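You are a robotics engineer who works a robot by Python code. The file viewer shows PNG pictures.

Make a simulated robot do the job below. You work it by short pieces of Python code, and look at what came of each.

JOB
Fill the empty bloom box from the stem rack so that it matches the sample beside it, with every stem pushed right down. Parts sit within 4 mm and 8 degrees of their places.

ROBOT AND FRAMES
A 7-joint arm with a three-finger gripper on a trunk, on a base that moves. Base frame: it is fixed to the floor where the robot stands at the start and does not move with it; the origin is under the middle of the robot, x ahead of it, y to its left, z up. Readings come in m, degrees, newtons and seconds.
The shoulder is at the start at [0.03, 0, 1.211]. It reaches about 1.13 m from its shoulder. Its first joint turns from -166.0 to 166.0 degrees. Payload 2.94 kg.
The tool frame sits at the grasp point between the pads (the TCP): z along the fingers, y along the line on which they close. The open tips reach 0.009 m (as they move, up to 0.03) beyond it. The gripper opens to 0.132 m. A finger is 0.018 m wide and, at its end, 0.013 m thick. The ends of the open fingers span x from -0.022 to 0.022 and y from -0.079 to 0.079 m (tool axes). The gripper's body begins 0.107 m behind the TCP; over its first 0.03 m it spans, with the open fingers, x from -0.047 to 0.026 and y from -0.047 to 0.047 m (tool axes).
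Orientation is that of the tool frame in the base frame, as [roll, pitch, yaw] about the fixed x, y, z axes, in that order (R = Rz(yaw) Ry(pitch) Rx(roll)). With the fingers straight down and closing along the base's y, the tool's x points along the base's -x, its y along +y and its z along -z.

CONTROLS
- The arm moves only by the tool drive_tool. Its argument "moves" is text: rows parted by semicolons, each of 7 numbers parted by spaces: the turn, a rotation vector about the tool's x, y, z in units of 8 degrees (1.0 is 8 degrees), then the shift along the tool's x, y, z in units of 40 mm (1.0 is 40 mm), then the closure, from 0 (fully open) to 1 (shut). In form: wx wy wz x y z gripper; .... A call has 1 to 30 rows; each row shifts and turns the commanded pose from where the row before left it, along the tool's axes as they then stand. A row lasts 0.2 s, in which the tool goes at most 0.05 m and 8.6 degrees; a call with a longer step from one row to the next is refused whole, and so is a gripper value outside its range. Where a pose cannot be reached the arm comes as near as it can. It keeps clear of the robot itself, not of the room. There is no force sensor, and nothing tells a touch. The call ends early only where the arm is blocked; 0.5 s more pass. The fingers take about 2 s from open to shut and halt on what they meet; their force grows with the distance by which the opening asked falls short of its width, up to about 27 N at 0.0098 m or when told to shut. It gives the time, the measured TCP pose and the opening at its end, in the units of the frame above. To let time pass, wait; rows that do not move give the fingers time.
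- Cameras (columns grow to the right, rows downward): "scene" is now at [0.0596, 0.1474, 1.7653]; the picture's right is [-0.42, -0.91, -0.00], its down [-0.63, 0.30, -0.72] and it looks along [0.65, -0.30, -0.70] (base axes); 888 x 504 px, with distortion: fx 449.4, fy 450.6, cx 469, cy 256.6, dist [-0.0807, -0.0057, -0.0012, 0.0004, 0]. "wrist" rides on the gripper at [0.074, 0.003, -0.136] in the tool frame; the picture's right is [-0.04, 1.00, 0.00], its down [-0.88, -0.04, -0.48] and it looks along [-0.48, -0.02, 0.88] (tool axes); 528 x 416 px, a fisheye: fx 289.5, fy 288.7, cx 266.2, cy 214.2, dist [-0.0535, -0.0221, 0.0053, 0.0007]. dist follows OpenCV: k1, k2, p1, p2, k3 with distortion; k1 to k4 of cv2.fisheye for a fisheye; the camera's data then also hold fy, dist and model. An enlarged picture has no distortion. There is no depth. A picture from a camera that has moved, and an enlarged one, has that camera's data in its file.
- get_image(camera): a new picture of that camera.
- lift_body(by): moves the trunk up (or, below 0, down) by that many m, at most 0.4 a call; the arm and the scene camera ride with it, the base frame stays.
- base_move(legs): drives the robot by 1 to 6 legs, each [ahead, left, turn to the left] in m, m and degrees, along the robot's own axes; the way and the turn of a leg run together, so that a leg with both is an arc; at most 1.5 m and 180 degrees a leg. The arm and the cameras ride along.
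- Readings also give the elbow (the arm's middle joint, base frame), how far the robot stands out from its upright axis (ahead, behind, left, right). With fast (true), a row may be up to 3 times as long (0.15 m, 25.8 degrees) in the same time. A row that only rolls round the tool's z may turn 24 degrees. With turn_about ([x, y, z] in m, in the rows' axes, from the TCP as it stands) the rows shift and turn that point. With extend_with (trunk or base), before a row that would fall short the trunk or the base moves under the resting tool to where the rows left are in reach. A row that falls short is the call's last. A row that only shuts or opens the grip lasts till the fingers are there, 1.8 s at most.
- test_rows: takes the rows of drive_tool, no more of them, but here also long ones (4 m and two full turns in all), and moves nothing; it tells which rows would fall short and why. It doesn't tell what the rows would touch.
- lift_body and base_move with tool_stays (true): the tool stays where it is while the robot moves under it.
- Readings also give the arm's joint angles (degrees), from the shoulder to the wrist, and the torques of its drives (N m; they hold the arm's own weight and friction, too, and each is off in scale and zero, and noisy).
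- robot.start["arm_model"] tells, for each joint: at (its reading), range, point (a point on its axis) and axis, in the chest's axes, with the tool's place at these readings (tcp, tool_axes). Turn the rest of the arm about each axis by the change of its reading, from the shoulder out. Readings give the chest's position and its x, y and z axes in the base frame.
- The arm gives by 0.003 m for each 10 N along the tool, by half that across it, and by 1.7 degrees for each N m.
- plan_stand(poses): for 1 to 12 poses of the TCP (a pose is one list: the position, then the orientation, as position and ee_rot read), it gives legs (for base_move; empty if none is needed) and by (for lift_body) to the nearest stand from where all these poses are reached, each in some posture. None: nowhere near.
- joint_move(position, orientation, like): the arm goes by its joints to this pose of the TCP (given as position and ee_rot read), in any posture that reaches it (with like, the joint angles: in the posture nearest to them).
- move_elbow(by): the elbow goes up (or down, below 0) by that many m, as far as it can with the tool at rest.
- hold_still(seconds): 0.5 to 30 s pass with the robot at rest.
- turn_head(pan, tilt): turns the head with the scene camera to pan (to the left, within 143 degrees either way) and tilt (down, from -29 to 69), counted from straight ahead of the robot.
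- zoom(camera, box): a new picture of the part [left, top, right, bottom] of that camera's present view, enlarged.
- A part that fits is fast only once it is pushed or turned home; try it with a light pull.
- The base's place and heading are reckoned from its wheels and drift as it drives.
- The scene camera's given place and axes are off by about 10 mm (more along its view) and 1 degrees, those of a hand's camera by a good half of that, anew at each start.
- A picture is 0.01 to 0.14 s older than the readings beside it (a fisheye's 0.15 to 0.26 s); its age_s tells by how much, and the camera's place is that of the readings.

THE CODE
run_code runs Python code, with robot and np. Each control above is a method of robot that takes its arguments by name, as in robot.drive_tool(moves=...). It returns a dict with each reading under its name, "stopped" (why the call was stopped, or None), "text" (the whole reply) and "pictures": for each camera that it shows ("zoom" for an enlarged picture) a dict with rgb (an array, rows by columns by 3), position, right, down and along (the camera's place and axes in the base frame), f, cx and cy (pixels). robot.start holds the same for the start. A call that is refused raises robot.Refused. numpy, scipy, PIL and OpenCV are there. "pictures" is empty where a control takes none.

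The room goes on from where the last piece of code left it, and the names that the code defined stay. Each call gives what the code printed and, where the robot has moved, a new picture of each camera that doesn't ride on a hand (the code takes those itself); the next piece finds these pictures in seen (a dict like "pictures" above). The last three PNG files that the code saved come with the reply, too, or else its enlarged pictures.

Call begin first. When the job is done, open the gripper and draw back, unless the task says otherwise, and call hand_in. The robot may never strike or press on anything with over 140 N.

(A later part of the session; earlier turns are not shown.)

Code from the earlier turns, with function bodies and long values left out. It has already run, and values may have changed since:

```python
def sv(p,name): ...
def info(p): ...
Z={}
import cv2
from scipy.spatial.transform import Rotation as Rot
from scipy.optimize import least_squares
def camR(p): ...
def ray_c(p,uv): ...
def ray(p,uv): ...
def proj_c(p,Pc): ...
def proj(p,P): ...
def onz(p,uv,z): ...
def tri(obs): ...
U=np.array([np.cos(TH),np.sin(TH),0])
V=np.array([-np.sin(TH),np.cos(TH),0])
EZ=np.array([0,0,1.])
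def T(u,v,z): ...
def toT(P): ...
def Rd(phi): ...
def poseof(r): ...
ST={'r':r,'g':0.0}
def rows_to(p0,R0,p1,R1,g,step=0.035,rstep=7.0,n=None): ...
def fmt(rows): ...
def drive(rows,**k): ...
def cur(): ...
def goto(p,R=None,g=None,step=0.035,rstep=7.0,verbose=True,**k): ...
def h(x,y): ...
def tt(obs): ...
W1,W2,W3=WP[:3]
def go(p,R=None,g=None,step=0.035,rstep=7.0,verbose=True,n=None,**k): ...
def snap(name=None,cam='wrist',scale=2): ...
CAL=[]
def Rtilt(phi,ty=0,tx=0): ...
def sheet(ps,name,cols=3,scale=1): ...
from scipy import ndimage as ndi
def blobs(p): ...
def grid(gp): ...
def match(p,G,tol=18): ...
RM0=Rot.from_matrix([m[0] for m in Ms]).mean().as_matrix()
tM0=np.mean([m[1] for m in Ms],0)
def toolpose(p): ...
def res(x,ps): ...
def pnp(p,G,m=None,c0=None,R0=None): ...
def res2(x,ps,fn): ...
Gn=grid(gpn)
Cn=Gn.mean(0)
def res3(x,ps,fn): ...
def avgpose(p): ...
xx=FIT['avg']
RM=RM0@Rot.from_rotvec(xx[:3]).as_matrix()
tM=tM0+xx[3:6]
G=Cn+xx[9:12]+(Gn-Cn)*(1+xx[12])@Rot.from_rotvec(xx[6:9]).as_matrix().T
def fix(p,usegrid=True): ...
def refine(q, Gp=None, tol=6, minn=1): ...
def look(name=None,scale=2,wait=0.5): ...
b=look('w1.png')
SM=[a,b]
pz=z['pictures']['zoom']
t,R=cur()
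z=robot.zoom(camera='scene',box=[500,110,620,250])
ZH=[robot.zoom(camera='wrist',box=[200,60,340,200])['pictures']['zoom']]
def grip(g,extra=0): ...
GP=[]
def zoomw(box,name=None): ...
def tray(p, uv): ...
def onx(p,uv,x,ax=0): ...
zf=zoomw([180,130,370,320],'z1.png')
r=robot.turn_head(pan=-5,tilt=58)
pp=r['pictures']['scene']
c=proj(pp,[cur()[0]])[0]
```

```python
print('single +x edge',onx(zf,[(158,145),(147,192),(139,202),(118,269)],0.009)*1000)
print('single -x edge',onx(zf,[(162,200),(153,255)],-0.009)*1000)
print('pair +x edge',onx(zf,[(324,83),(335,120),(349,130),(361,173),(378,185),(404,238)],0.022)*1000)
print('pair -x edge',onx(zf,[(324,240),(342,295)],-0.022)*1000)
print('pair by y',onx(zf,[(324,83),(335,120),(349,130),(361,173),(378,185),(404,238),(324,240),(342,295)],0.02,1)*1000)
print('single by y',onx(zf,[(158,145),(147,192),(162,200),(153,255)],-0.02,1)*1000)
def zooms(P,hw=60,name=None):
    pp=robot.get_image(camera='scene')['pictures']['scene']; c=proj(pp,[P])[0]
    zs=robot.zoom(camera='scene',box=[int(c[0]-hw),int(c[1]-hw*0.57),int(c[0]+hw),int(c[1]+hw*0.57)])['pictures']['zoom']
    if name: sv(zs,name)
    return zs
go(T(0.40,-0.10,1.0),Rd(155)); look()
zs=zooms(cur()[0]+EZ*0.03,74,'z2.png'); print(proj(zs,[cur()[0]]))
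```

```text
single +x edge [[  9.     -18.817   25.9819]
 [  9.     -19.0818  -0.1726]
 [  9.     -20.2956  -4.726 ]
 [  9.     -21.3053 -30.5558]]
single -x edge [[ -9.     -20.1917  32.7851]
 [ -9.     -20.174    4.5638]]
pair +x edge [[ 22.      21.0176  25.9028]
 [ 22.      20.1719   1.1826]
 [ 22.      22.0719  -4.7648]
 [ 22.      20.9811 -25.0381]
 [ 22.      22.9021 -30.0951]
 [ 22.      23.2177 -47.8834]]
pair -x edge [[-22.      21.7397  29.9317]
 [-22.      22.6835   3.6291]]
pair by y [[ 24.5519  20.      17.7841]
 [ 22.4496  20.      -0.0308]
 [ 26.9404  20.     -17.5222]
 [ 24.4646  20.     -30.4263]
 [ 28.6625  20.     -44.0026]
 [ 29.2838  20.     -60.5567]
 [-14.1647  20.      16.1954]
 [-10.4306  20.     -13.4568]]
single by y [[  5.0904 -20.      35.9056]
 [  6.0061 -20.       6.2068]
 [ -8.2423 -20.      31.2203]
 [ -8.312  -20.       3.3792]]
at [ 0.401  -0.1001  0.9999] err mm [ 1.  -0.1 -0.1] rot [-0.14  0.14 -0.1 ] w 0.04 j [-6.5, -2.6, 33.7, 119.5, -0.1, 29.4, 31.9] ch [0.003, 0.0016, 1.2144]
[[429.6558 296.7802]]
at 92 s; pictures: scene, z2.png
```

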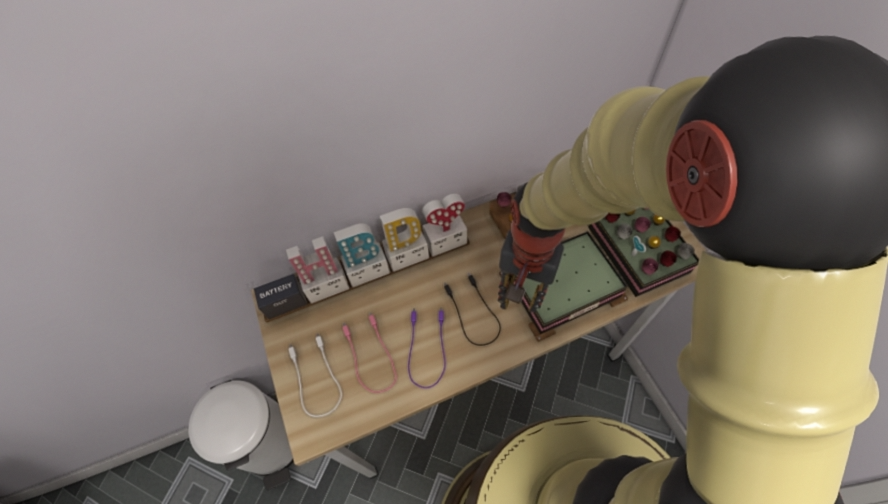

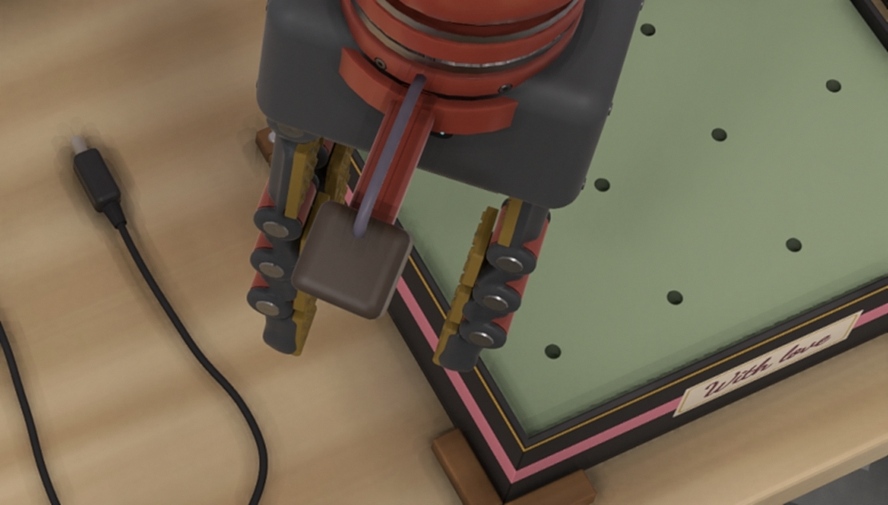

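```python
def test(p,R):
    rows=rows_to(ST['cp'],ST['cR'],p,R,ST['g'],n=6)
    return robot.test_rows(moves=fmt(rows))['text']
for P in [(0.72,-0.59,0.87),(0.72,-0.59,0.97),(0.66,-0.59,0.87),(0.72,-0.24,0.87),(0.72,-0.42,0.87)]:
    print(P,test(T(*P),Rd(200)))
print(robot.plan_stand(poses=[list(T(*P))+[180,0,-160] for P in [(0.72,-0.59,0.87),(0.72,-0.59,0.99),(0.72,-0.24,0.87),(0.41,-0.19,0.87),(0.41,-0.36,0.99)]])['text'])
r=robot.turn_head(pan=-35,tilt=69); ST['r']=r; print(r['text'])
```

```text
(0.72, -0.59, 0.87) would fall short: row 6 (row 6: the arm is stretched; short by 0.041 m and 3.0 degrees; no clear posture reaches the last pose from here; it does with the base 0.2 m ahead and 0.0 to the left; it does with the tool turned by [-13.0, -27.0, 0.0] degrees about the base axes; with extend_with the robot looks for a place from which the rows are in reach)
(0.72, -0.59, 0.97) would fall short: row 6 (row 6: the arm is stretched; short by 0.038 m and 3.0 degrees; no clear posture reaches the last pose from here; it does with the base 0.2 m ahead and 0.0 to the left; it does with the tool turned by [10.0, -28.0, 0.0] degrees about the base axes; with extend_with the robot looks for a place from which the rows are in reach)
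(0.66, -0.59, 0.87) every row is in reach
(0.72, -0.24, 0.87) every row is in reach
(0.72, -0.42, 0.87) every row is in reach
legs: [[0.15, -0.225, 0.0]]
by: 0.0
clock: 93.4
position: [0.4105, 0.0434, 0.9994]
ee_rot: [-179.8, 0.0, 154.9]
width: 0.04
joint angles: [-6.6, -2.6, 33.7, 119.5, -0.2, 29.3, 31.9]
joint torques: [0.52, -11.55, -14.28, -5.69, -0.23, -0.31, -0.13]
elbow: [0.1697, 0.0183, 1.6095]
trunk travel left (down, up): [-0.279, 0.261]
robot x, y, heading: [0.003, -0.0033, -0.3]
stands out: [0.467, 0.27, 0.272, 0.27]
chest position: [0.0029, 0.0016, 1.2144]
chest axes: [[1.0, 0.0, -0.0031], [0.0, 1.0, -0.0012], [0.0031, 0.0012, 1.0]]
head pan, tilt: [-34.9, 68.8]
at 93 s; pictures: scene
```

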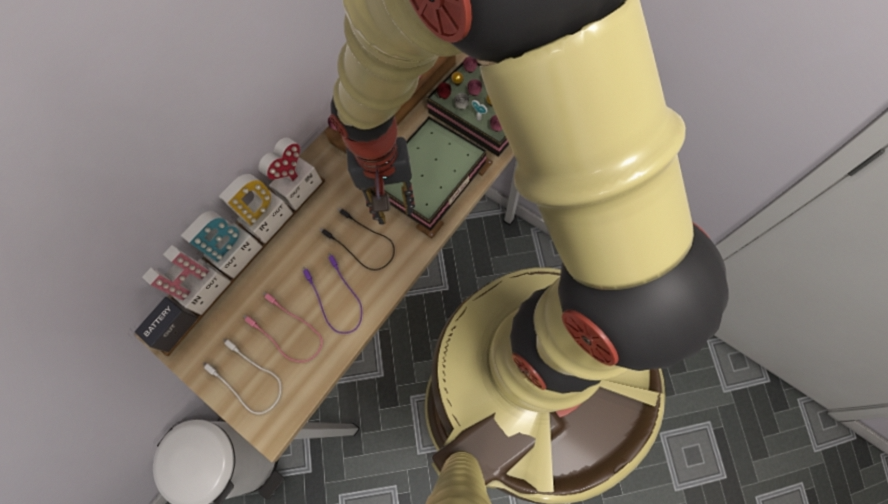

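```python
go(T(0.45,-0.08,1.0),Rd(200))
p_before=cur()
d=T(0,-0.24,0); d=Rot.from_euler('z',0.3,degrees=True).apply(d)
r=robot.base_move(legs=[[float(d[0]),float(d[1]),0]]); ST['r']=r; print(r['text'])
ST['r']=robot.turn_head(pan=-5,tilt=54)
p_after=cur()
dR=p_after[1]@p_before[1].T
ST['cp']=p_after[0]+(ST['cp']-p_before[0]); ST['cR']=Rot.from_euler('z',Rot.from_matrix(dR).as_rotvec()[2]).as_matrix()@ST['cR']
grip(0.3)
q=look('w1.png'); m=match(q,G,15); print(len(m)); print([(k,(a-proj(q,G[k])[0]).round(1)) for k,a in m])
```

```text
at [ 0.4521 -0.0796  0.9997] err mm [ 2.1  0.4 -0.3] rot [ 0.2 -0.1  0. ] w 0.04 j [-10.5, 2.2, 32.6, 113.3, 0.2, 31.7, -9.8] ch [0.0036, 0.0021, 1.2143]
clock: 97.4
position: [0.5311, -0.1451, 0.9996]
ee_rot: [179.9, 0.1, -159.9]
width: 0.04
joint angles: [-10.6, 2.2, 32.6, 113.3, 0.0, 31.7, -9.3]
joint torques: [0.05, -14.84, -14.55, -6.37, -0.35, -0.24, -0.21]
elbow: [0.2756, -0.1921, 1.5996]
trunk travel left (down, up): [-0.28, 0.26]
robot x, y, heading: [0.0803, -0.2265, 0.3]
stands out: [0.51, 0.293, 0.271, 0.27]
chest position: [0.0855, -0.2234, 1.2156]
chest axes: [[1.0, 0.0036, -0.0038], [-0.0036, 1.0, -0.0009], [0.0038, 0.0009, 1.0]]
head pan, tilt: [-35.0, 68.8]
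11
[(0, array([ 1.1, -0.7])), (1, array([ 1.1, -0.6])), (2, array([ 1. , -0.5])), (3, array([ 0.9, -0.5])), (4, array([ 1. , -0.7])), (5, array([ 1. , -0.7])), (6, array([ 1. , -0.6])), (7, array([ 0.9, -0.5])), (8, array([ 0.8, -0.7])), (9, array([ 0.8, -0.6])), (10, array([ 0.9, -0.7]))]
at 101 s; pictures: scene, w1.png
```

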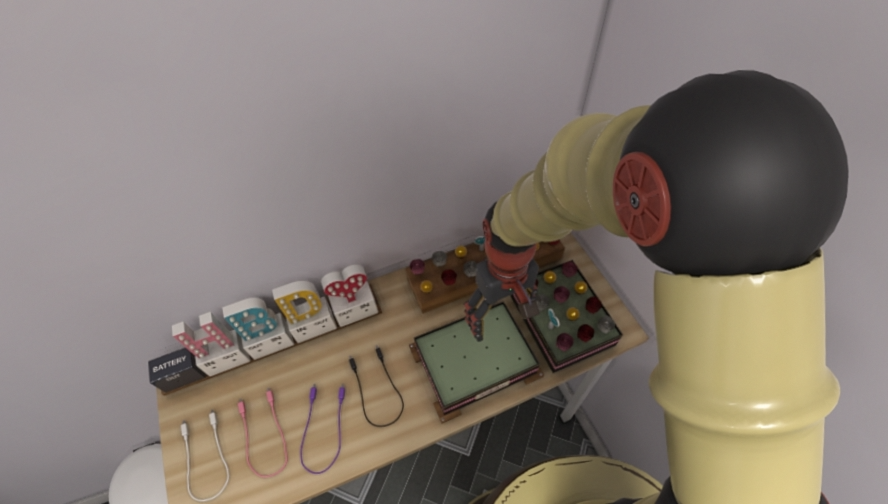

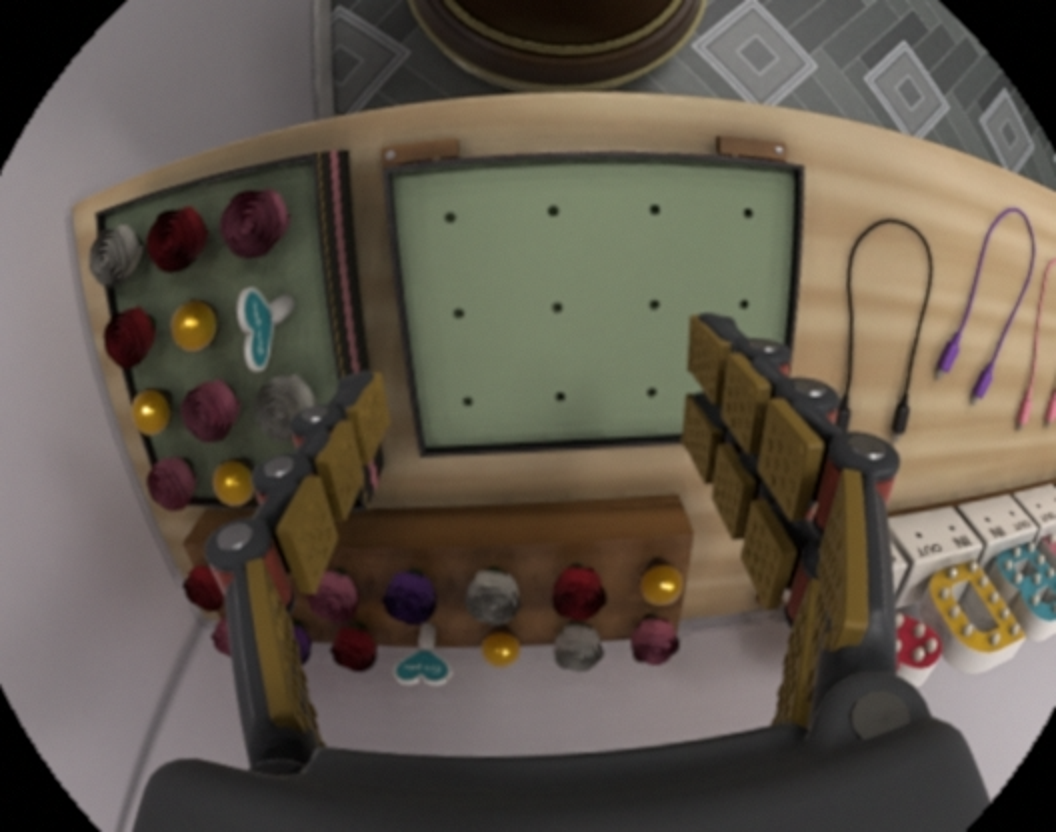

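```python
CAL2=[snap()]
RK=[]
for (u,v,z,ph) in [(0.50,-0.28,0.92,200),(0.50,-0.20,0.92,200),(0.50,-0.36,0.93,200),(0.55,-0.28,0.96,200),(0.60,-0.28,0.96,200),(0.68,-0.27,0.96,200),(0.68,-0.36,0.96,200),(0.68,-0.45,0.96,200),(0.68,-0.55,0.96,200),(0.60,-0.55,0.96,200),(0.60,-0.42,0.96,200)]:
    go(T(u,v,z),Rd(ph)); ST['r']=robot.hold_still(seconds=0.5); p=snap(); CAL2.append(p)
    if u>=0.6:
        p['zoom']=zoomw([146,60,386,300]); RK.append(p)
sheet([p['zoom'] for p in RK[:6]],'sheet.png',3)
```

```text
at [ 0.5035 -0.2826  0.9206] err mm [ 3.5 -2.6  0.6] rot [-0.   0.1  0.1] w 0.0923 j [-15.6, 14.4, 35.6, 104.0, -0.1, 25.8, -4.2] ch [0.0864, -0.2216, 1.2155]
at [ 0.5035 -0.2023  0.919 ] err mm [ 3.5 -2.3 -1. ] rot [0.  0.  0.1] w 0.0923 j [-25.3, 14.5, 35.8, 103.8, -0.1, 25.7, 5.5] ch [0.086, -0.2207, 1.2154]
at [ 0.5017 -0.3618  0.928 ] err mm [ 1.7 -1.8 -2. ] rot [0.  0.  0.1] w 0.0923 j [-6.2, 14.7, 35.0, 102.5, -0.1, 27.6, -13.6] ch [0.0866, -0.2227, 1.214]
at [ 0.5531 -0.2826  0.9569] err mm [ 3.1 -2.6 -3.1] rot [-0.3  0.3  0. ] w 0.0923 j [-16.1, 16.1, 32.0, 98.1, -0.6, 33.7, -3.3] ch [0.0867, -0.2207, 1.2143]
at [ 0.6025 -0.2837  0.9578] err mm [ 2.5 -3.7 -2.2] rot [-0.1  0.2  0.2] w 0.0923 j [-16.4, 21.7, 29.5, 90.9, -0.1, 37.8, -3.4] ch [0.087, -0.2217, 1.215]
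at [ 0.6833 -0.2724  0.9582] err mm [ 3.3 -2.4 -1.8] rot [-0.1 -0.   0.2] w 0.0923 j [-17.7, 31.8, 24.9, 78.2, -0.1, 44.8, -2.2] ch [0.0888, -0.2223, 1.2145]
at [ 0.6829 -0.3628  0.9575] err mm [ 2.9 -2.8 -2.5] rot [-0.1  0.1  0.2] w 0.0923 j [-9.9, 33.0, 24.5, 76.7, 0.0, 45.5, -10.0] ch [0.088, -0.2226, 1.2154]
at [ 0.6807 -0.4513  0.9595] err mm [ 0.7 -1.3 -0.5] rot [-0.   0.1  0.2] w 0.0923 j [-2.4, 35.5, 23.3, 73.4, 0.0, 47.6, -17.5] ch [0.0882, -0.223, 1.2154]
at [ 0.6836 -0.553   0.9584] err mm [ 3.6 -3.  -1.6] rot [-0.  -0.   0.2] w 0.0923 j [5.1, 41.1, 20.4, 66.4, 0.0, 51.7, -25.0] ch [0.0893, -0.2239, 1.2157]
at [ 0.6023 -0.5513  0.9596] err mm [ 2.3 -1.3 -0.4] rot [ 0.  -0.3  0.2] w 0.0923 j [8.1, 30.6, 25.9, 78.9, 0.1, 44.1, -28.0] ch [0.0877, -0.2246, 1.2143]
at [ 0.6023 -0.4232  0.9591] err mm [ 2.3 -3.2 -0.9] rot [-0.1  0.2  0.1] w 0.0923 j [-2.9, 24.3, 29.0, 86.5, -0.2, 39.9, -16.9] ch [0.0869, -0.2226, 1.2153]
at 123 s; pictures: scene, sheet.png
```

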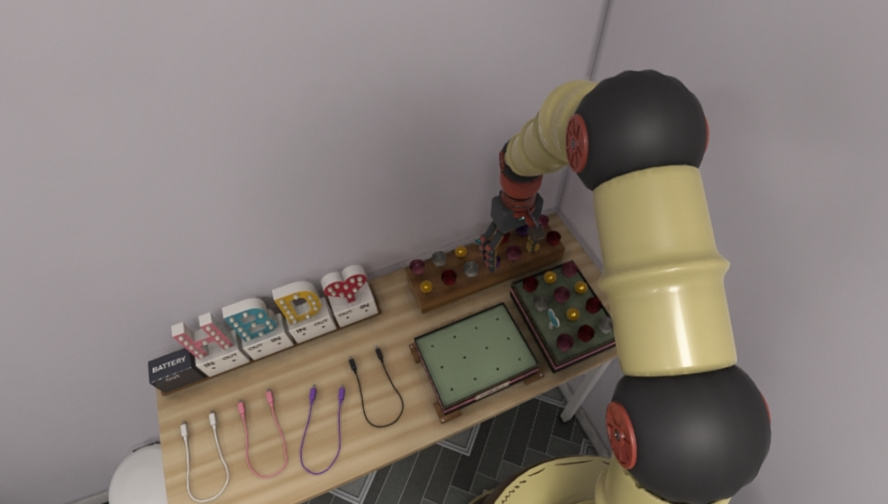

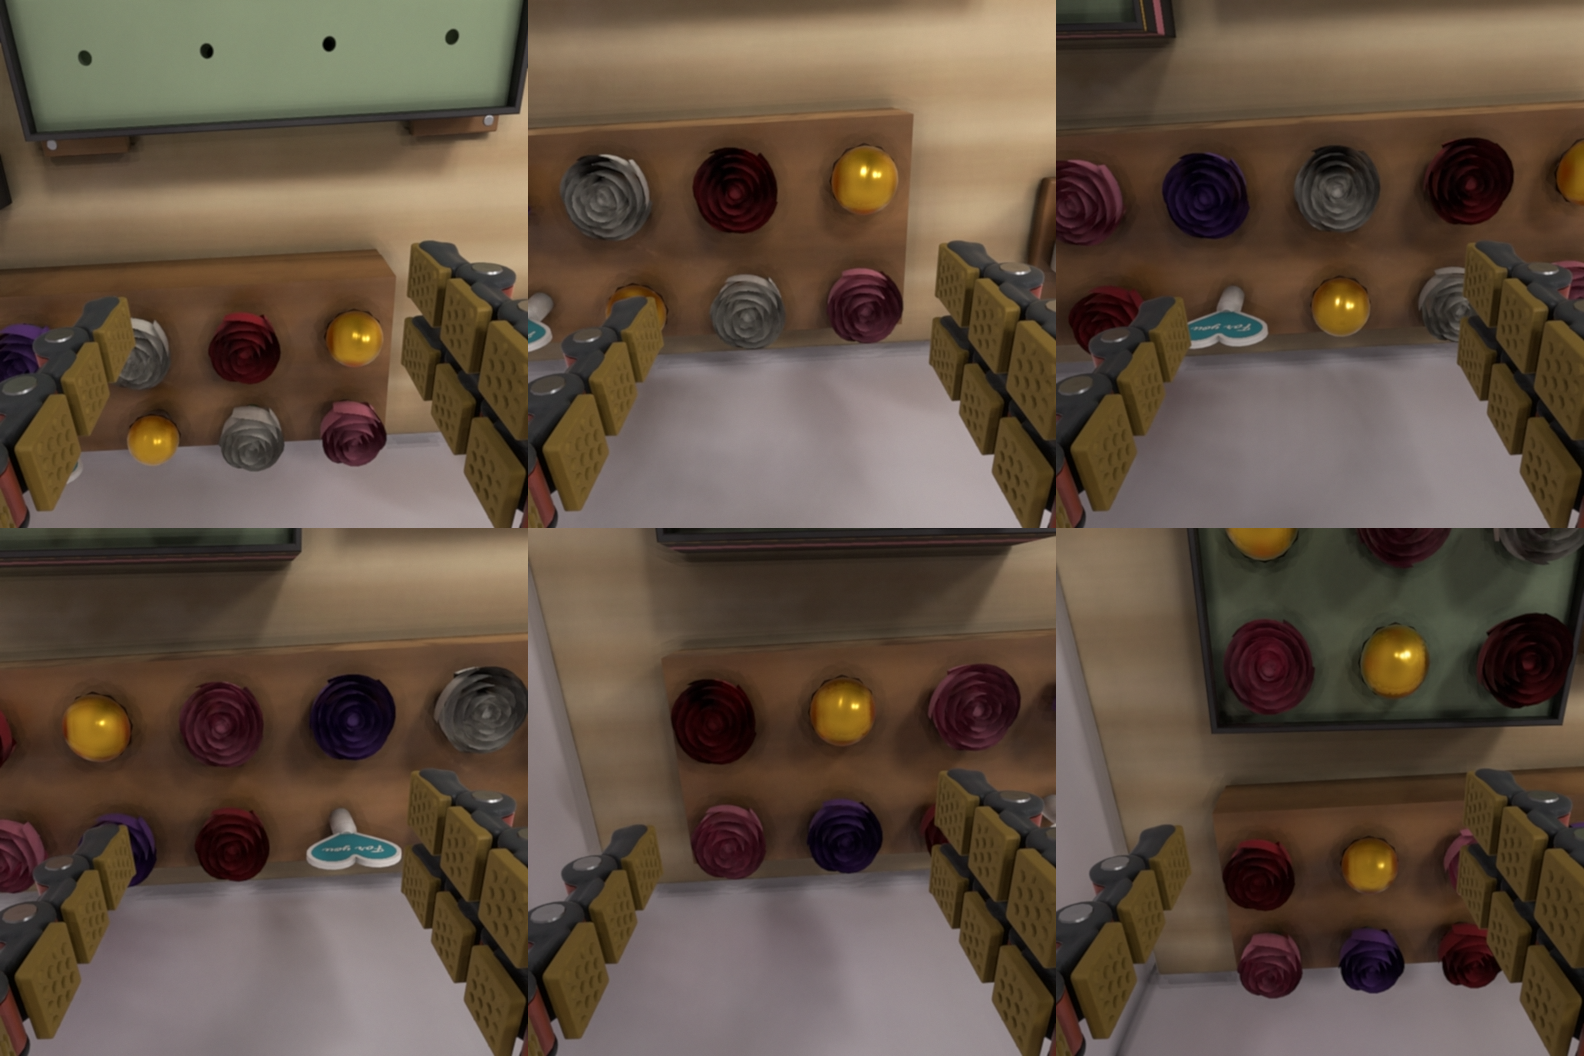

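```python
ST['cp']=ST['cp']+T(0.0027,-0.0024,-0.0013); ST['cR']=Rot.from_rotvec(T(0,np.radians(0.05),np.radians(0.15))).as_matrix()@ST['cR']
C2=[]
for p in CAL2:
    q=fix(p); m=match(q,G,6); p['m']=m
    if len(m)>=8:
        p['pnp']=pnp(p,Gn)
        if p['pnp'][2]<0.12: C2.append(p)
        print(len(m),p['pnp'][2])
def res4(x):
    return np.r_[res3(x[:13],CAL,avgpose),res3(np.r_[x[:6],x[13:19],x[12]],C2,avgpose)]
s4=least_squares(res4,np.r_[xx,xx[6:12]]); x4=s4.x
print('mount rot',np.degrees(x4[:3]).round(2),'t',(x4[3:6]*1000).round(1),'grid rot',toT(np.degrees(x4[6:9])).round(2),toT(np.degrees(x4[13:16])).round(2),'c',toT(Cn+x4[9:12]),toT(Cn+x4[16:19]),'pitch',0.055*(1+x4[12]))
print((s4.fun.reshape(-1,6)*[.7,.7,.7,.12,.12,.12])[-len(C2):].round(2))
RM=RM0@Rot.from_rotvec(x4[:3]).as_matrix(); tM=tM0+x4[3:6]
G_old=Cn+x4[9:12]+(Gn-Cn)*(1+x4[12])@Rot.from_rotvec(x4[6:9]).as_matrix().T
G=Cn+x4[16:19]+(Gn-Cn)*(1+x4[12])@Rot.from_rotvec(x4[13:16]).as_matrix().T
print(toT(G))
ZZ=[fix(p['zoom']) if False else p['zoom'] for p in RK]
```

```text
11 0.03365578992342384
11 0.2600781283589595
12 0.043884495822399464
12 0.42112213961709927
12 0.05965636176848322
8 0.036228495861384415
9 0.8629488665538322
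9 0.02369255016516359
mount rot [-0.22  0.68  0.95] t [-0.6 -3.3 -0.6] grid rot [-0.01 -0.03 -0.06] [-0.04 -0.04 -0.04] c [ 0.4678 -0.2782  0.8314] [ 0.4669 -0.2766  0.8314] pitch 0.05415524931104904
[[-0.4   0.53 -0.    0.04 -0.13  0.07]
 [ 0.17  0.16 -0.15  0.03  0.05  0.01]
 [-0.42 -0.94 -0.31 -0.    0.07 -0.05]
 [ 0.11  0.51  0.47  0.05  0.03 -0.03]
 [ 0.55 -0.26 -0.01 -0.1  -0.    0.  ]]
[[ 0.4126 -0.3577  0.8314]
 [ 0.4127 -0.3036  0.8314]
 [ 0.4127 -0.2494  0.8314]
 [ 0.4128 -0.1953  0.8313]
 [ 0.4668 -0.3578  0.8315]
 [ 0.4668 -0.3036  0.8314]
 [ 0.4669 -0.2495  0.8314]
 [ 0.4669 -0.1953  0.8314]
 [ 0.521  -0.3578  0.8315]
 [ 0.521  -0.3037  0.8315]
 [ 0.521  -0.2495  0.8314]
 [ 0.5211 -0.1954  0.8314]]
at 123 s; pictures: none, as the robot has not moved
```

```python
def refix(q):
    q=dict(q); t,R=q['tcp2'],q['Rt2']; q['position']=t+R@tM; q['right'],q['down'],q['along']=(R@RM).T; return q
ZZ=[refix(p['zoom']) for p in RK]
def goldfit(q,uv,rad=48,dbg=False):
    im=q['rgb'].astype(float); r_,g_,b_=im[...,0],im[...,1],im[...,2]
    s_=(r_+g_)/2-b_
    # edge search along radial lines
    pts=[]
    for a in np.linspace(0,2*np.pi,72,endpoint=False):
        rr=np.arange(rad*0.35,rad,0.25); xs=uv[0]+rr*np.cos(a); ys=uv[1]+rr*np.sin(a)
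        v=ndi.gaussian_filter1d(ndi.map_coordinates(s_,[ys,xs],order=1,mode='nearest'),4)
        dv=np.gradient(v); i=dv.argmin()
        if dv[i]<-1.0: pts.append((xs[i],ys[i]))
    pts=np.array(pts); d=ray_c(q,pts); d0=ray_c(q,uv)[0]
    def f(y):
        c=np.array([y[0],y[1],1]);c/=np.linalg.norm(c); return (np.arccos(d@c)-y[2])*q['f']
    s=least_squares(f,[d0[0]/d0[2],d0[1]/d0[2],rad*0.7/q['f']],loss='cauchy',f_scale=0.5)
    return proj_c(q,[s.x[0],s.x[1],1])[0],s.x[2],np.median(np.abs(s.fun))
golds={'F0':[(0,(354,338)),(1,(336,181))],'B2':[(0,(153,439)),(2,(284,307))],'F5':[(3,(98,199)),(4,(314,184)),(5,(313,337))]}
for k,ob in golds.items():
    o=[];an=[]
    for i,uv in ob:
        c,a,e=goldfit(ZZ[i],uv,46); o.append((ZZ[i],c)); an.append(a); print('  ',c,e)
    X,e=tri(o); print(k,toT(X),e,'dia',[round(2*np.sin(a)*np.linalg.norm(X-q['position']),4) for a,(q,_) in zip(an,o)])
roses={'F1':[(0,(244,357)),(1,(207,193)),(2,(414,183))],'F2':[(1,(74,200)),(2,(281,189)),(3,(486,184))],'F3':[(2,(147,199)),(3,(352,191))],'F4':[(2,(17,206)),(3,(220,200)),(4,(451,181))],'F6':[(4,(183,197)),(5,(198,357))],
'B0':[(0,(355,445)),(1,(338,314))],'B1':[(0,(252,450)),(1,(220,320))],'B4':[(3,(233,324)),(2,(46,326))],'B5':[(4,(316,315)),(5,(316,444))],'B6':[(4,(197,323)),(5,(212,450))]}
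for k,ob in roses.items():
    print(k,tt([(ZZ[i],uv) for i,uv in ob]))
print('rack corner',tt([(ZZ[0],(395,275)),(ZZ[1],(385,114))]),tt([(ZZ[4],(134,130)),(ZZ[5],(158,286))]))
print('heart foot',tt([(ZZ[2],(177,295)),(ZZ[3],(342,290))]),'heart notch',tt([(ZZ[2],(168,343)),(ZZ[3],(354,334))]))
```

```text
[353.4136 338.0246] 0.27024167061297183
   [335.6663 180.1755] 0.314995291160723
F0 [ 0.6564 -0.2381  0.8546] [0.0005, 0.0005] dia [np.float64(0.0282), np.float64(0.0285)]
   [152.9452 439.4645] 0.16897075717617077
   [284.1482 306.3992] 0.3069558700453243
B2 [ 0.7165 -0.3537  0.8544] [0.0, 0.0] dia [np.float64(0.0282), np.float64(0.0285)]
   [ 97.2657 199.9529] 0.3192733902966276
   [313.3115 183.41  ] 0.500812577525011
   [312.6029 336.7516] 0.330915612149822
F5 [ 0.6579 -0.5279  0.8501] [0.0001, 0.0002, 0.0001] dia [np.float64(0.0287), np.float64(0.0285), np.float64(0.0287)]
F1 (array([ 0.6567, -0.2958,  0.8668]), [0.0008, 0.0009, 0.0007])
F2 (array([ 0.6565, -0.3535,  0.8655]), [0.0001, 0.0005, 0.0004])
F3 (array([ 0.6567, -0.4119,  0.8667]), [0.0002, 0.0002])
F4 (array([ 0.6574, -0.4695,  0.8652]), [0.0002, 0.0003, 0.0001])
F6 (array([ 0.6577, -0.5873,  0.8657]), [0.0008, 0.0008])
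B0 (array([ 0.7168, -0.2377,  0.8682]), [0.0003, 0.0003])
B1 (array([ 0.717 , -0.2953,  0.8677]), [0.0004, 0.0004])
B4 (array([ 0.7133, -0.4681,  0.8729]), [0.0011, 0.0011])
B5 (array([ 0.7176, -0.5282,  0.8663]), [0.0003, 0.0003])
B6 (array([ 0.719 , -0.5872,  0.8653]), [0.0001, 0.0001])
rack corner (array([ 0.6321, -0.2118,  0.8294]), [0.0006, 0.0006]) (array([ 0.6331, -0.6116,  0.8265]), [0.0002, 0.0002])
heart foot (array([ 0.7148, -0.4106,  0.8366]), [0.0003, 0.0003]) heart notch (array([ 0.7221, -0.4105,  0.8763]), [0.0005, 0.0005])
at 123 s; pictures: none, as the robot has not moved
```

```python
go(T(0.55,-0.32,0.95),Rd(200))
Rt_=Rtilt(200,-35)
print(toT(Rt_[:,2]))
print(test(T(0.56,-0.32,0.90),Rt_))
go(T(0.56,-0.32,0.90),Rt_)
q=look('w1.png'); 
c=proj(q,[T(0.657,-0.325,0.85)])[0]; print(c)
PR=zoomw([int(c[0]-65),int(c[1]-65),int(c[0]+65),int(c[1]+65)]); 
c=proj(q,[T(0.69,-0.39,0.855)])[0]; print(c)
PR2=zoomw([int(c[0]-65),int(c[1]-65),int(c[0]+65),int(c[1]+65)]); 
sheet([PR,PR2],'z1.png',2,1.5)
```

```text
at [ 0.5516 -0.3201  0.9484] err mm [ 1.6 -0.1 -1.6] rot [-0.1  0.2  0.1] w 0.0923 j [-12.1, 16.4, 33.4, 96.9, -0.1, 33.1, -7.7] ch [0.0864, -0.2218, 1.2142]
[ 0.5736 -0.     -0.8192]
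would fall short: row 6 (row 6: joint 3 at its end (1 is at the shoulder); short by 0.003 m and 2.0 degrees; another posture of the arm reaches the last pose; with extend_with the robot looks for a place from which the rows are in reach)
at [ 0.5602 -0.3183  0.9025] err mm [0.2 1.7 2.5] rot [-0.  3.  0.] w 0.0923 j [-9.7, -23.4, 88.2, 81.9, 75.5, 5.4, -83.9] ch [0.0845, -0.2228, 1.19]
[261.9296 212.9497]
[201.2296 236.1876]
at 127 s; pictures: scene, w1.png, z1.png
```

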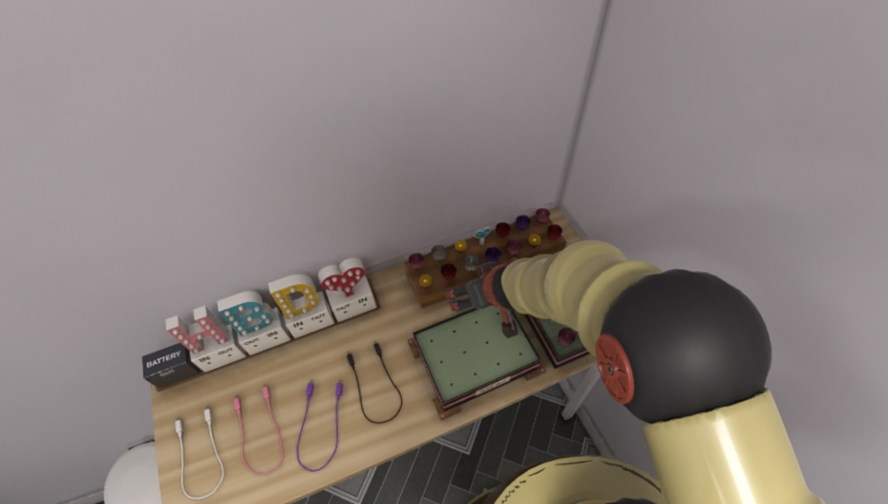

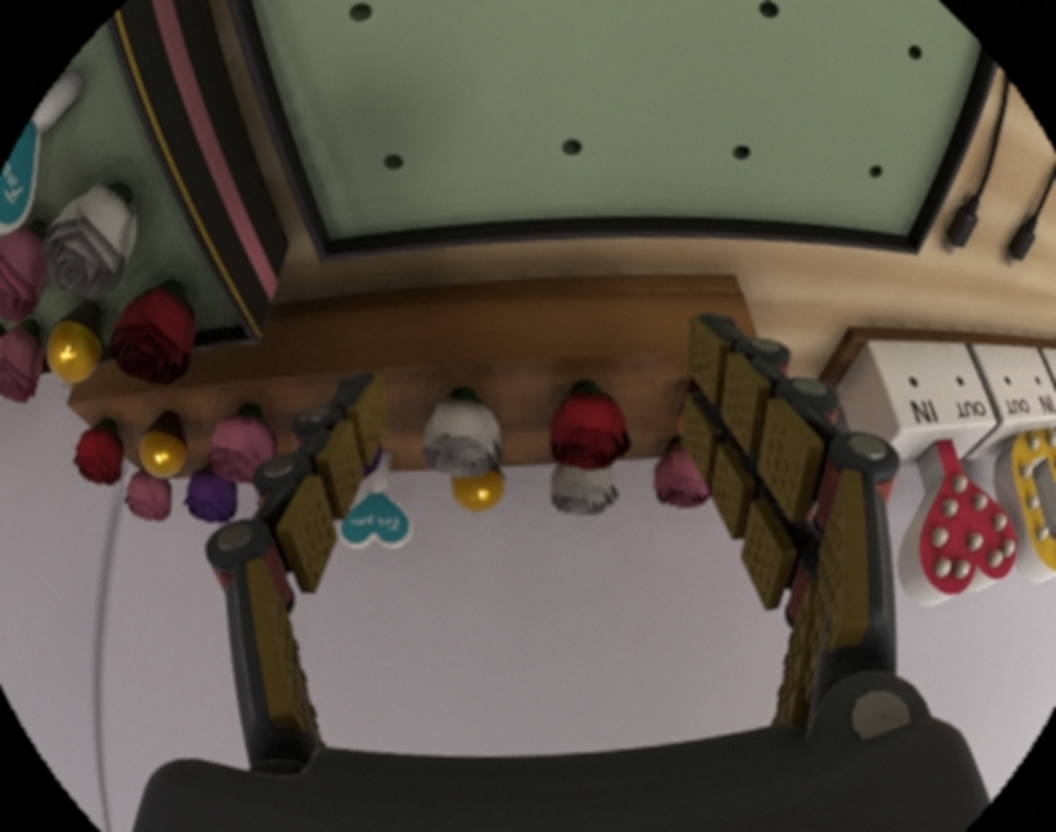

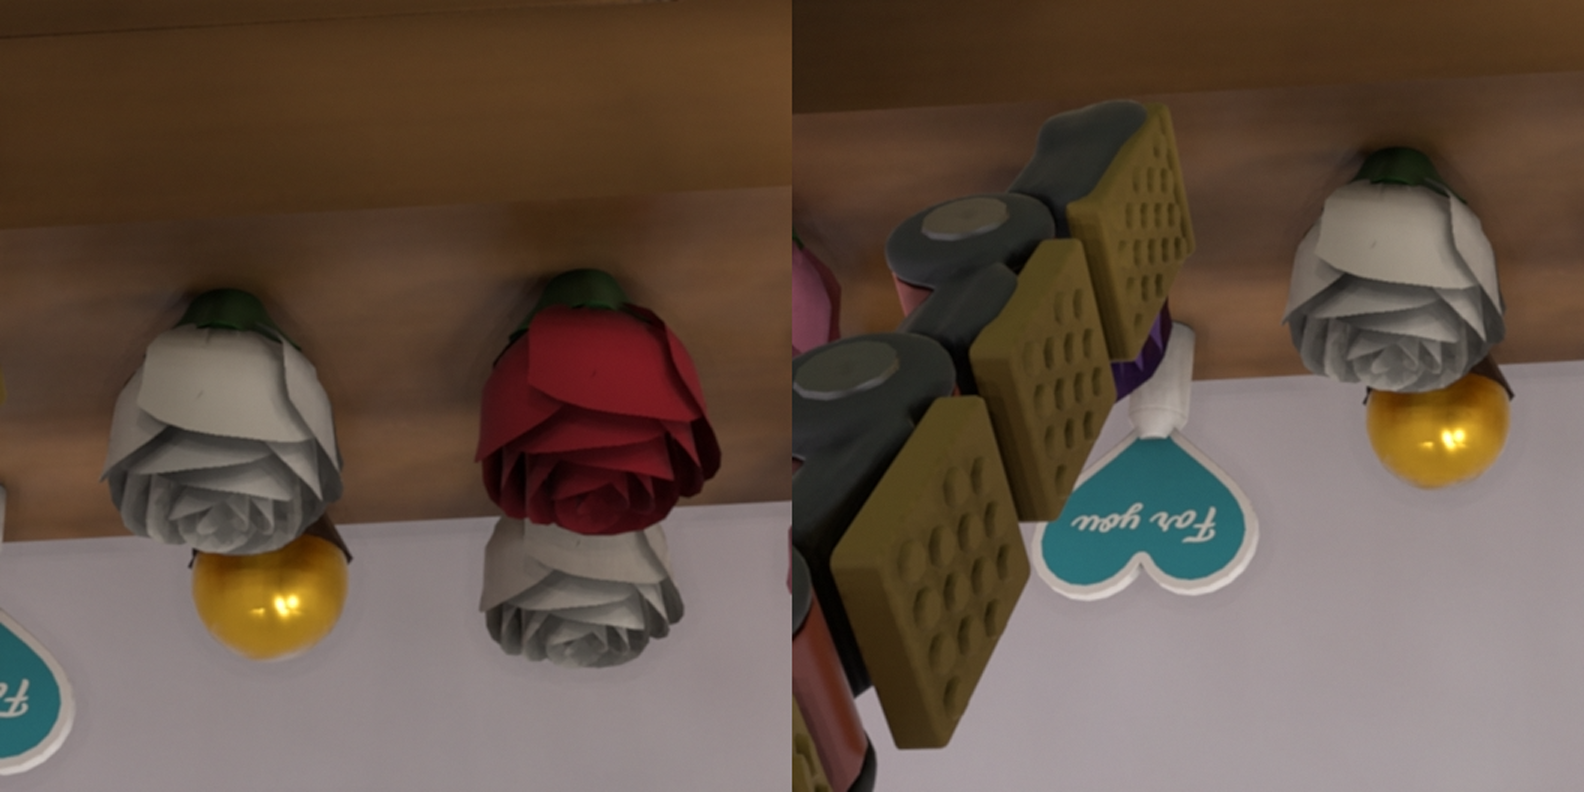

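```python
go(T(0.56,-0.32,0.96),Rd(200),step=0.02,rstep=5)
ST['r']=robot.hold_still(seconds=0.5); print(ST['r']['text'])
```

```text
at [ 0.5616 -0.3191  0.9621] err mm [1.6 0.9 2.1] rot [-0.19  2.4  -0.3 ] w 0.0923 j [-12.5, 37.5, -8.8, 117.5, -0.8, 35.9, -6.4] ch [0.0869, -0.2209, 1.1994]
clock: 130.4
position: [0.637, -0.1077, 0.9625]
ee_rot: [-179.8, -2.4, -160.3]
width: 0.0923
joint angles: [-12.5, 37.4, -8.8, 117.5, -0.8, 35.9, -6.4]
joint torques: [-0.12, -22.99, -13.65, -6.86, -0.22, -0.07, -0.02]
elbow: [0.3819, -0.1631, 1.5532]
trunk travel left (down, up): [-0.263, 0.277]
robot x, y, heading: [0.0802, -0.2262, 0.3]
stands out: [0.628, 0.293, 0.276, 0.27]
chest position: [0.0869, -0.2209, 1.1994]
chest axes: [[1.0, 0.0038, -0.005], [-0.0038, 1.0, -0.0019], [0.005, 0.0019, 1.0]]
head pan, tilt: [-4.9, 54.0]
at 130 s; pictures: scene
```

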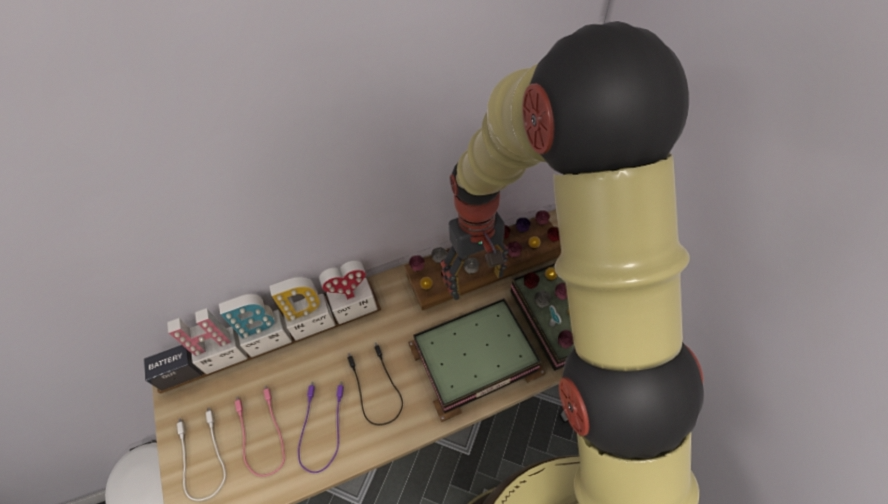

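```python
def resync(): ST['cp'],ST['cR']=cur()
resync()
go(T(0.50,-0.28,1.02),Rd(200))
r=robot.joint_move(position=[float(a) for a in T(0.50,-0.28,1.02)],orientation=[180,0,-160],like=[-15.5,7,31,104,0,38,-4.5]); ST['r']=r; print(r['text'])
ST['cp'],ST['cR']=T(0.50,-0.28,1.02),Rd(200)
go(T(0.52,-0.30,0.98)); go(T(0.50,-0.46,0.96))
q=look()
ZS=[]
for P in [(0.42,-0.545,0.86),(0.53,-0.545,0.86),(0.42,-0.48,0.86),(0.53,-0.48,0.86)]:
    c=proj(q,[T(*P)])[0]; ZS.append(zoomw([int(c[0]-65),int(max(c[1]-65,0)),int(c[0]+65),int(max(c[1]-65,0)+130)]))
sheet(ZS,'z1.png',2,1.2)
```

```text
at [ 0.499  -0.282   1.0226] err mm [-1.  -2.   2.6] rot [-0.2  0.2  0.4] w 0.0923 j [-15.8, 25.5, -8.1, 128.4, -0.2, 34.1, -4.1] ch [0.0829, -0.2213, 1.2069]
clock: 133.8
position: [0.5649, -0.0926, 1.0188]
ee_rot: [-179.9, -0.4, -159.8]
width: 0.0923
joint angles: [-15.9, 24.0, -8.8, 128.2, 0.0, 36.7, -4.1]
joint torques: [-0.26, -17.98, -12.17, -6.71, -0.17, -0.22, -0.04]
elbow: [0.2959, -0.1697, 1.597]
trunk travel left (down, up): [-0.272, 0.268]
robot x, y, heading: [0.0802, -0.2262, 0.3]
stands out: [0.548, 0.293, 0.276, 0.27]
chest position: [0.0846, -0.2221, 1.188]
chest axes: [[1.0, 0.0038, -0.0041], [-0.0038, 1.0, -0.0019], [0.004, 0.0019, 1.0]]
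head pan, tilt: [-4.9, 54.0]
at [ 0.5206 -0.2988  0.9803] err mm [0.6 1.2 0.3] rot [0.1 0.4 0.2] w 0.0923 j [-13.9, 29.7, -6.9, 125.0, 0.1, 32.3, -6.2] ch [0.0867, -0.2217, 1.1933]
at [ 0.4988 -0.4597  0.9606] err mm [-1.2  0.3  0.6] rot [0.1 0.3 0.4] w 0.0923 j [4.4, 33.2, -4.3, 120.6, 0.0, 30.5, -24.5] ch [0.0863, -0.2246, 1.203]
at 137 s; pictures: scene, z1.png
```

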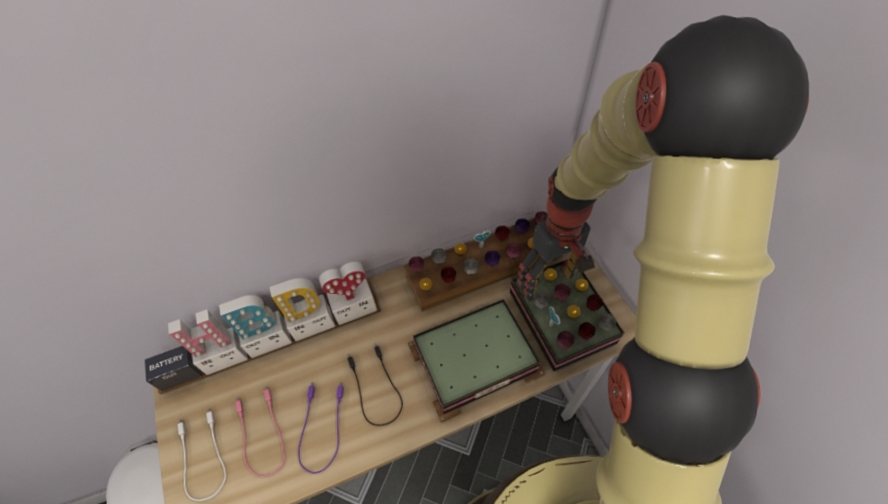

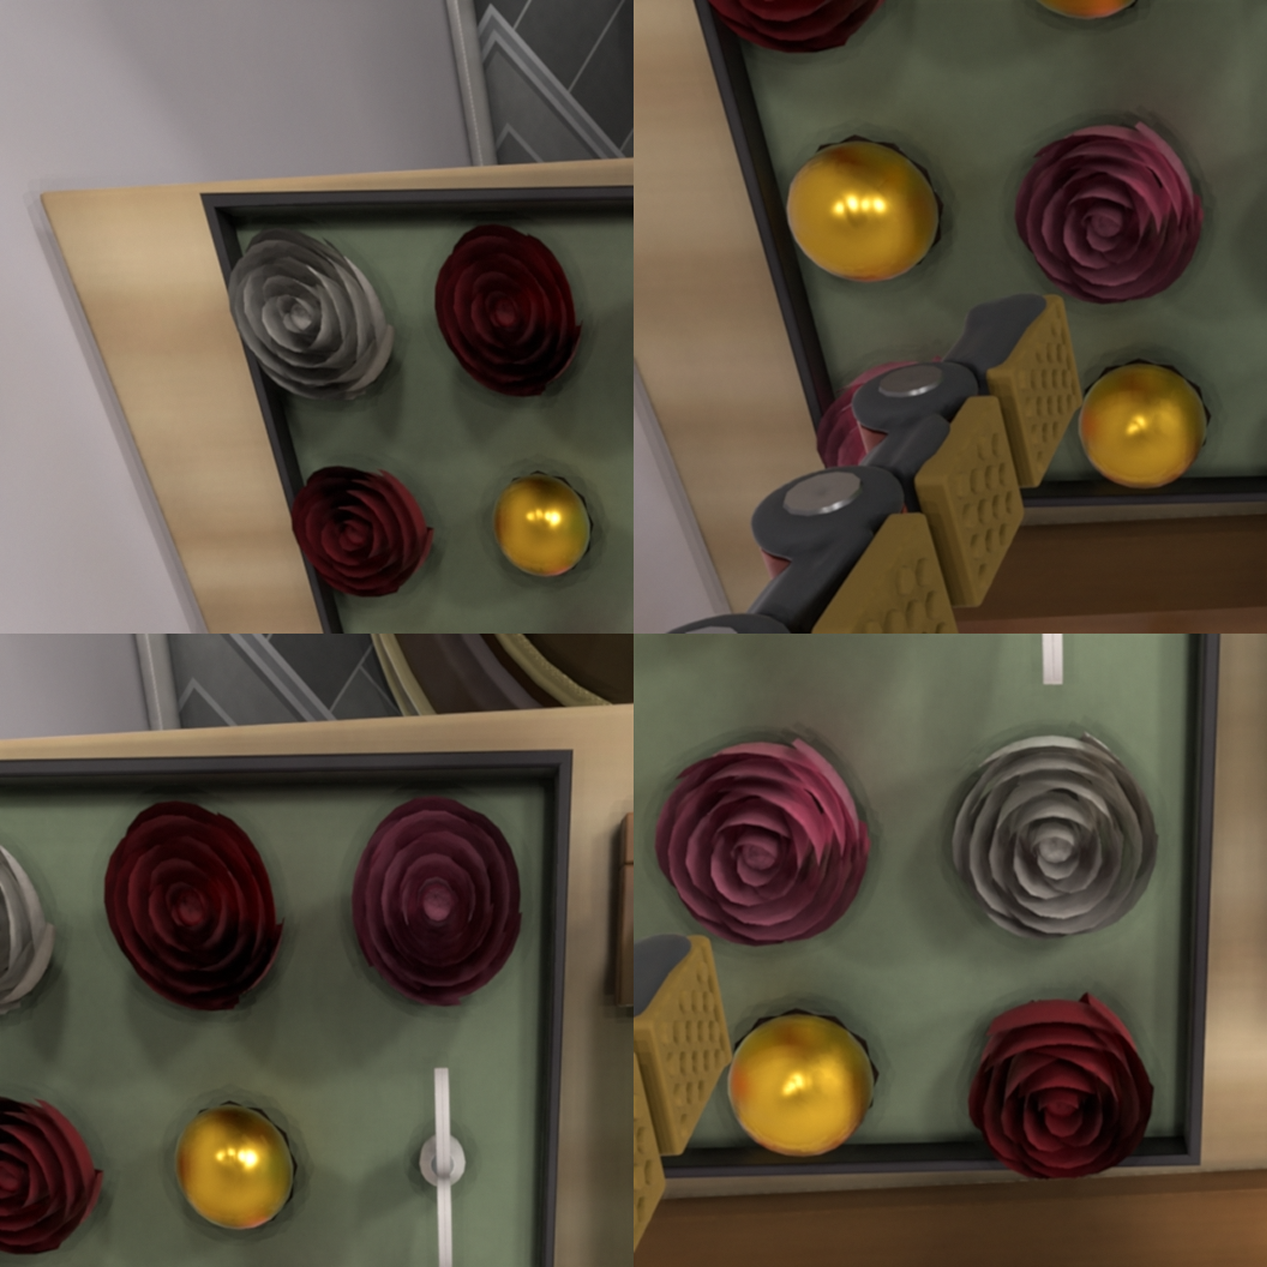

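```python
def topview(q,P,half=0.022,n=220,rot=0):
    # view from above: right = -v, up = +u (as seen from the robot), optionally turned
    a=np.linspace(-half,half,n); X,Y=np.meshgrid(a,a)
    du,dv=-Y,-X; c,s=np.cos(np.radians(rot)),np.sin(np.radians(rot))
    du,dv=c*du-s*dv,s*du+c*dv
    W_=P+du[...,None]*U+dv[...,None]*V
    uv=proj(q,W_.reshape(-1,3)).reshape(n,n,2).astype(np.float32)
    return cv2.remap(q['rgb'],uv[...,0],uv[...,1],cv2.INTER_CUBIC)
def norm(im):
    g=im.astype(float).sum(2); g=np.log(g+10); g=g-ndi.gaussian_filter(g,12); return np.clip(128+g/g.std()*45,0,255).astype(np.uint8)
def cen(q,uv,z=0.866): return onz(q,[uv],z)[0]
tv=[]
tv.append(topview(ZS[3],cen(ZS[3],((1055-634)/1.2,(850-634)/1.2)),rot=90))
tv.append(topview(ZS[3],cen(ZS[3],((757-634)/1.2,(857-634)/1.2)),rot=90))
tv.append(topview(ZS[2],cen(ZS[2],(437/1.2,(905-634)/1.2)),rot=90))
names=['Sg','Sp','Sp2']
for k,(i,uv) in {'F1':(1,(207,193)),'F2':(2,(281,189)),'F3':(3,(352,191)),'F4':(3,(220,200)),'F6':(4,(183,197)),'B0':(1,(338,314)),'B1':(1,(220,320)),'B4':(3,(233,324)),'B6':(4,(197,323))}.items():
    tv.append(topview(ZZ[i],cen(ZZ[i],uv))); names.append(k)
nv=[norm(t) for t in tv]
def polar(g):
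    r=np.linspace(15,80,50)[:,None]; a=np.radians(np.arange(360))[None]
    P=ndi.map_coordinates(g.astype(float),[109.5-r*np.sin(a),109.5+r*np.cos(a)],order=1); return P-P.mean(1,keepdims=True)
def yawcorr(a,b):
    A,B=polar(a),polar(b); c=np.fft.irfft(np.fft.rfft(B,axis=1)*np.conj(np.fft.rfft(A,axis=1)),axis=1).sum(0)/np.sqrt((A*A).sum()*(B*B).sum()); i=c.argmax(); return (i+180)%360-180,round(c[i],2)
for n_,g in zip(names,nv): print(n_,[yawcorr(nv[j],g) for j in (0,1,2,4)])
sheet([np.dstack([g]*3) for g in nv],'z1.png',4,1.5)
```

```text
Sg [(np.int64(0), np.float64(1.0)), (np.int64(13), np.float64(0.47)), (np.int64(-142), np.float64(0.14)), (np.int64(-5), np.float64(0.15))]
Sp [(np.int64(-13), np.float64(0.47)), (np.int64(0), np.float64(1.0)), (np.int64(-1), np.float64(0.13)), (np.int64(-132), np.float64(0.19))]
Sp2 [(np.int64(142), np.float64(0.14)), (np.int64(1), np.float64(0.13)), (np.int64(0), np.float64(1.0)), (np.int64(92), np.float64(0.18))]
F1 [(np.int64(94), np.float64(0.15)), (np.int64(115), np.float64(0.36)), (np.int64(-127), np.float64(0.11)), (np.int64(-17), np.float64(0.17))]
F2 [(np.int64(5), np.float64(0.15)), (np.int64(132), np.float64(0.19)), (np.int64(-92), np.float64(0.18)), (np.int64(0), np.float64(1.0))]
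F3 [(np.int64(125), np.float64(0.37)), (np.int64(131), np.float64(0.36)), (np.int64(-11), np.float64(0.25)), (np.int64(6), np.float64(0.31))]
F4 [(np.int64(-114), np.float64(0.18)), (np.int64(-111), np.float64(0.22)), (np.int64(2), np.float64(0.19)), (np.int64(101), np.float64(0.33))]
F6 [(np.int64(109), np.float64(0.21)), (np.int64(-115), np.float64(0.2)), (np.int64(-4), np.float64(0.31)), (np.int64(100), np.float64(0.38))]
B0 [(np.int64(119), np.float64(0.38)), (np.int64(133), np.float64(0.25)), (np.int64(101), np.float64(0.24)), (np.int64(-172), np.float64(0.19))]
B1 [(np.int64(102), np.float64(0.2)), (np.int64(115), np.float64(0.35)), (np.int64(103), np.float64(0.3)), (np.int64(176), np.float64(0.16))]
B4 [(np.int64(94), np.float64(0.18)), (np.int64(117), np.float64(0.43)), (np.int64(124), np.float64(0.22)), (np.int64(-27), np.float64(0.22))]
B6 [(np.int64(123), np.float64(0.27)), (np.int64(-107), np.float64(0.22)), (np.int64(-16), np.float64(0.16)), (np.int64(121), np.float64(0.25))]
at 137 s; pictures: z1.png
```

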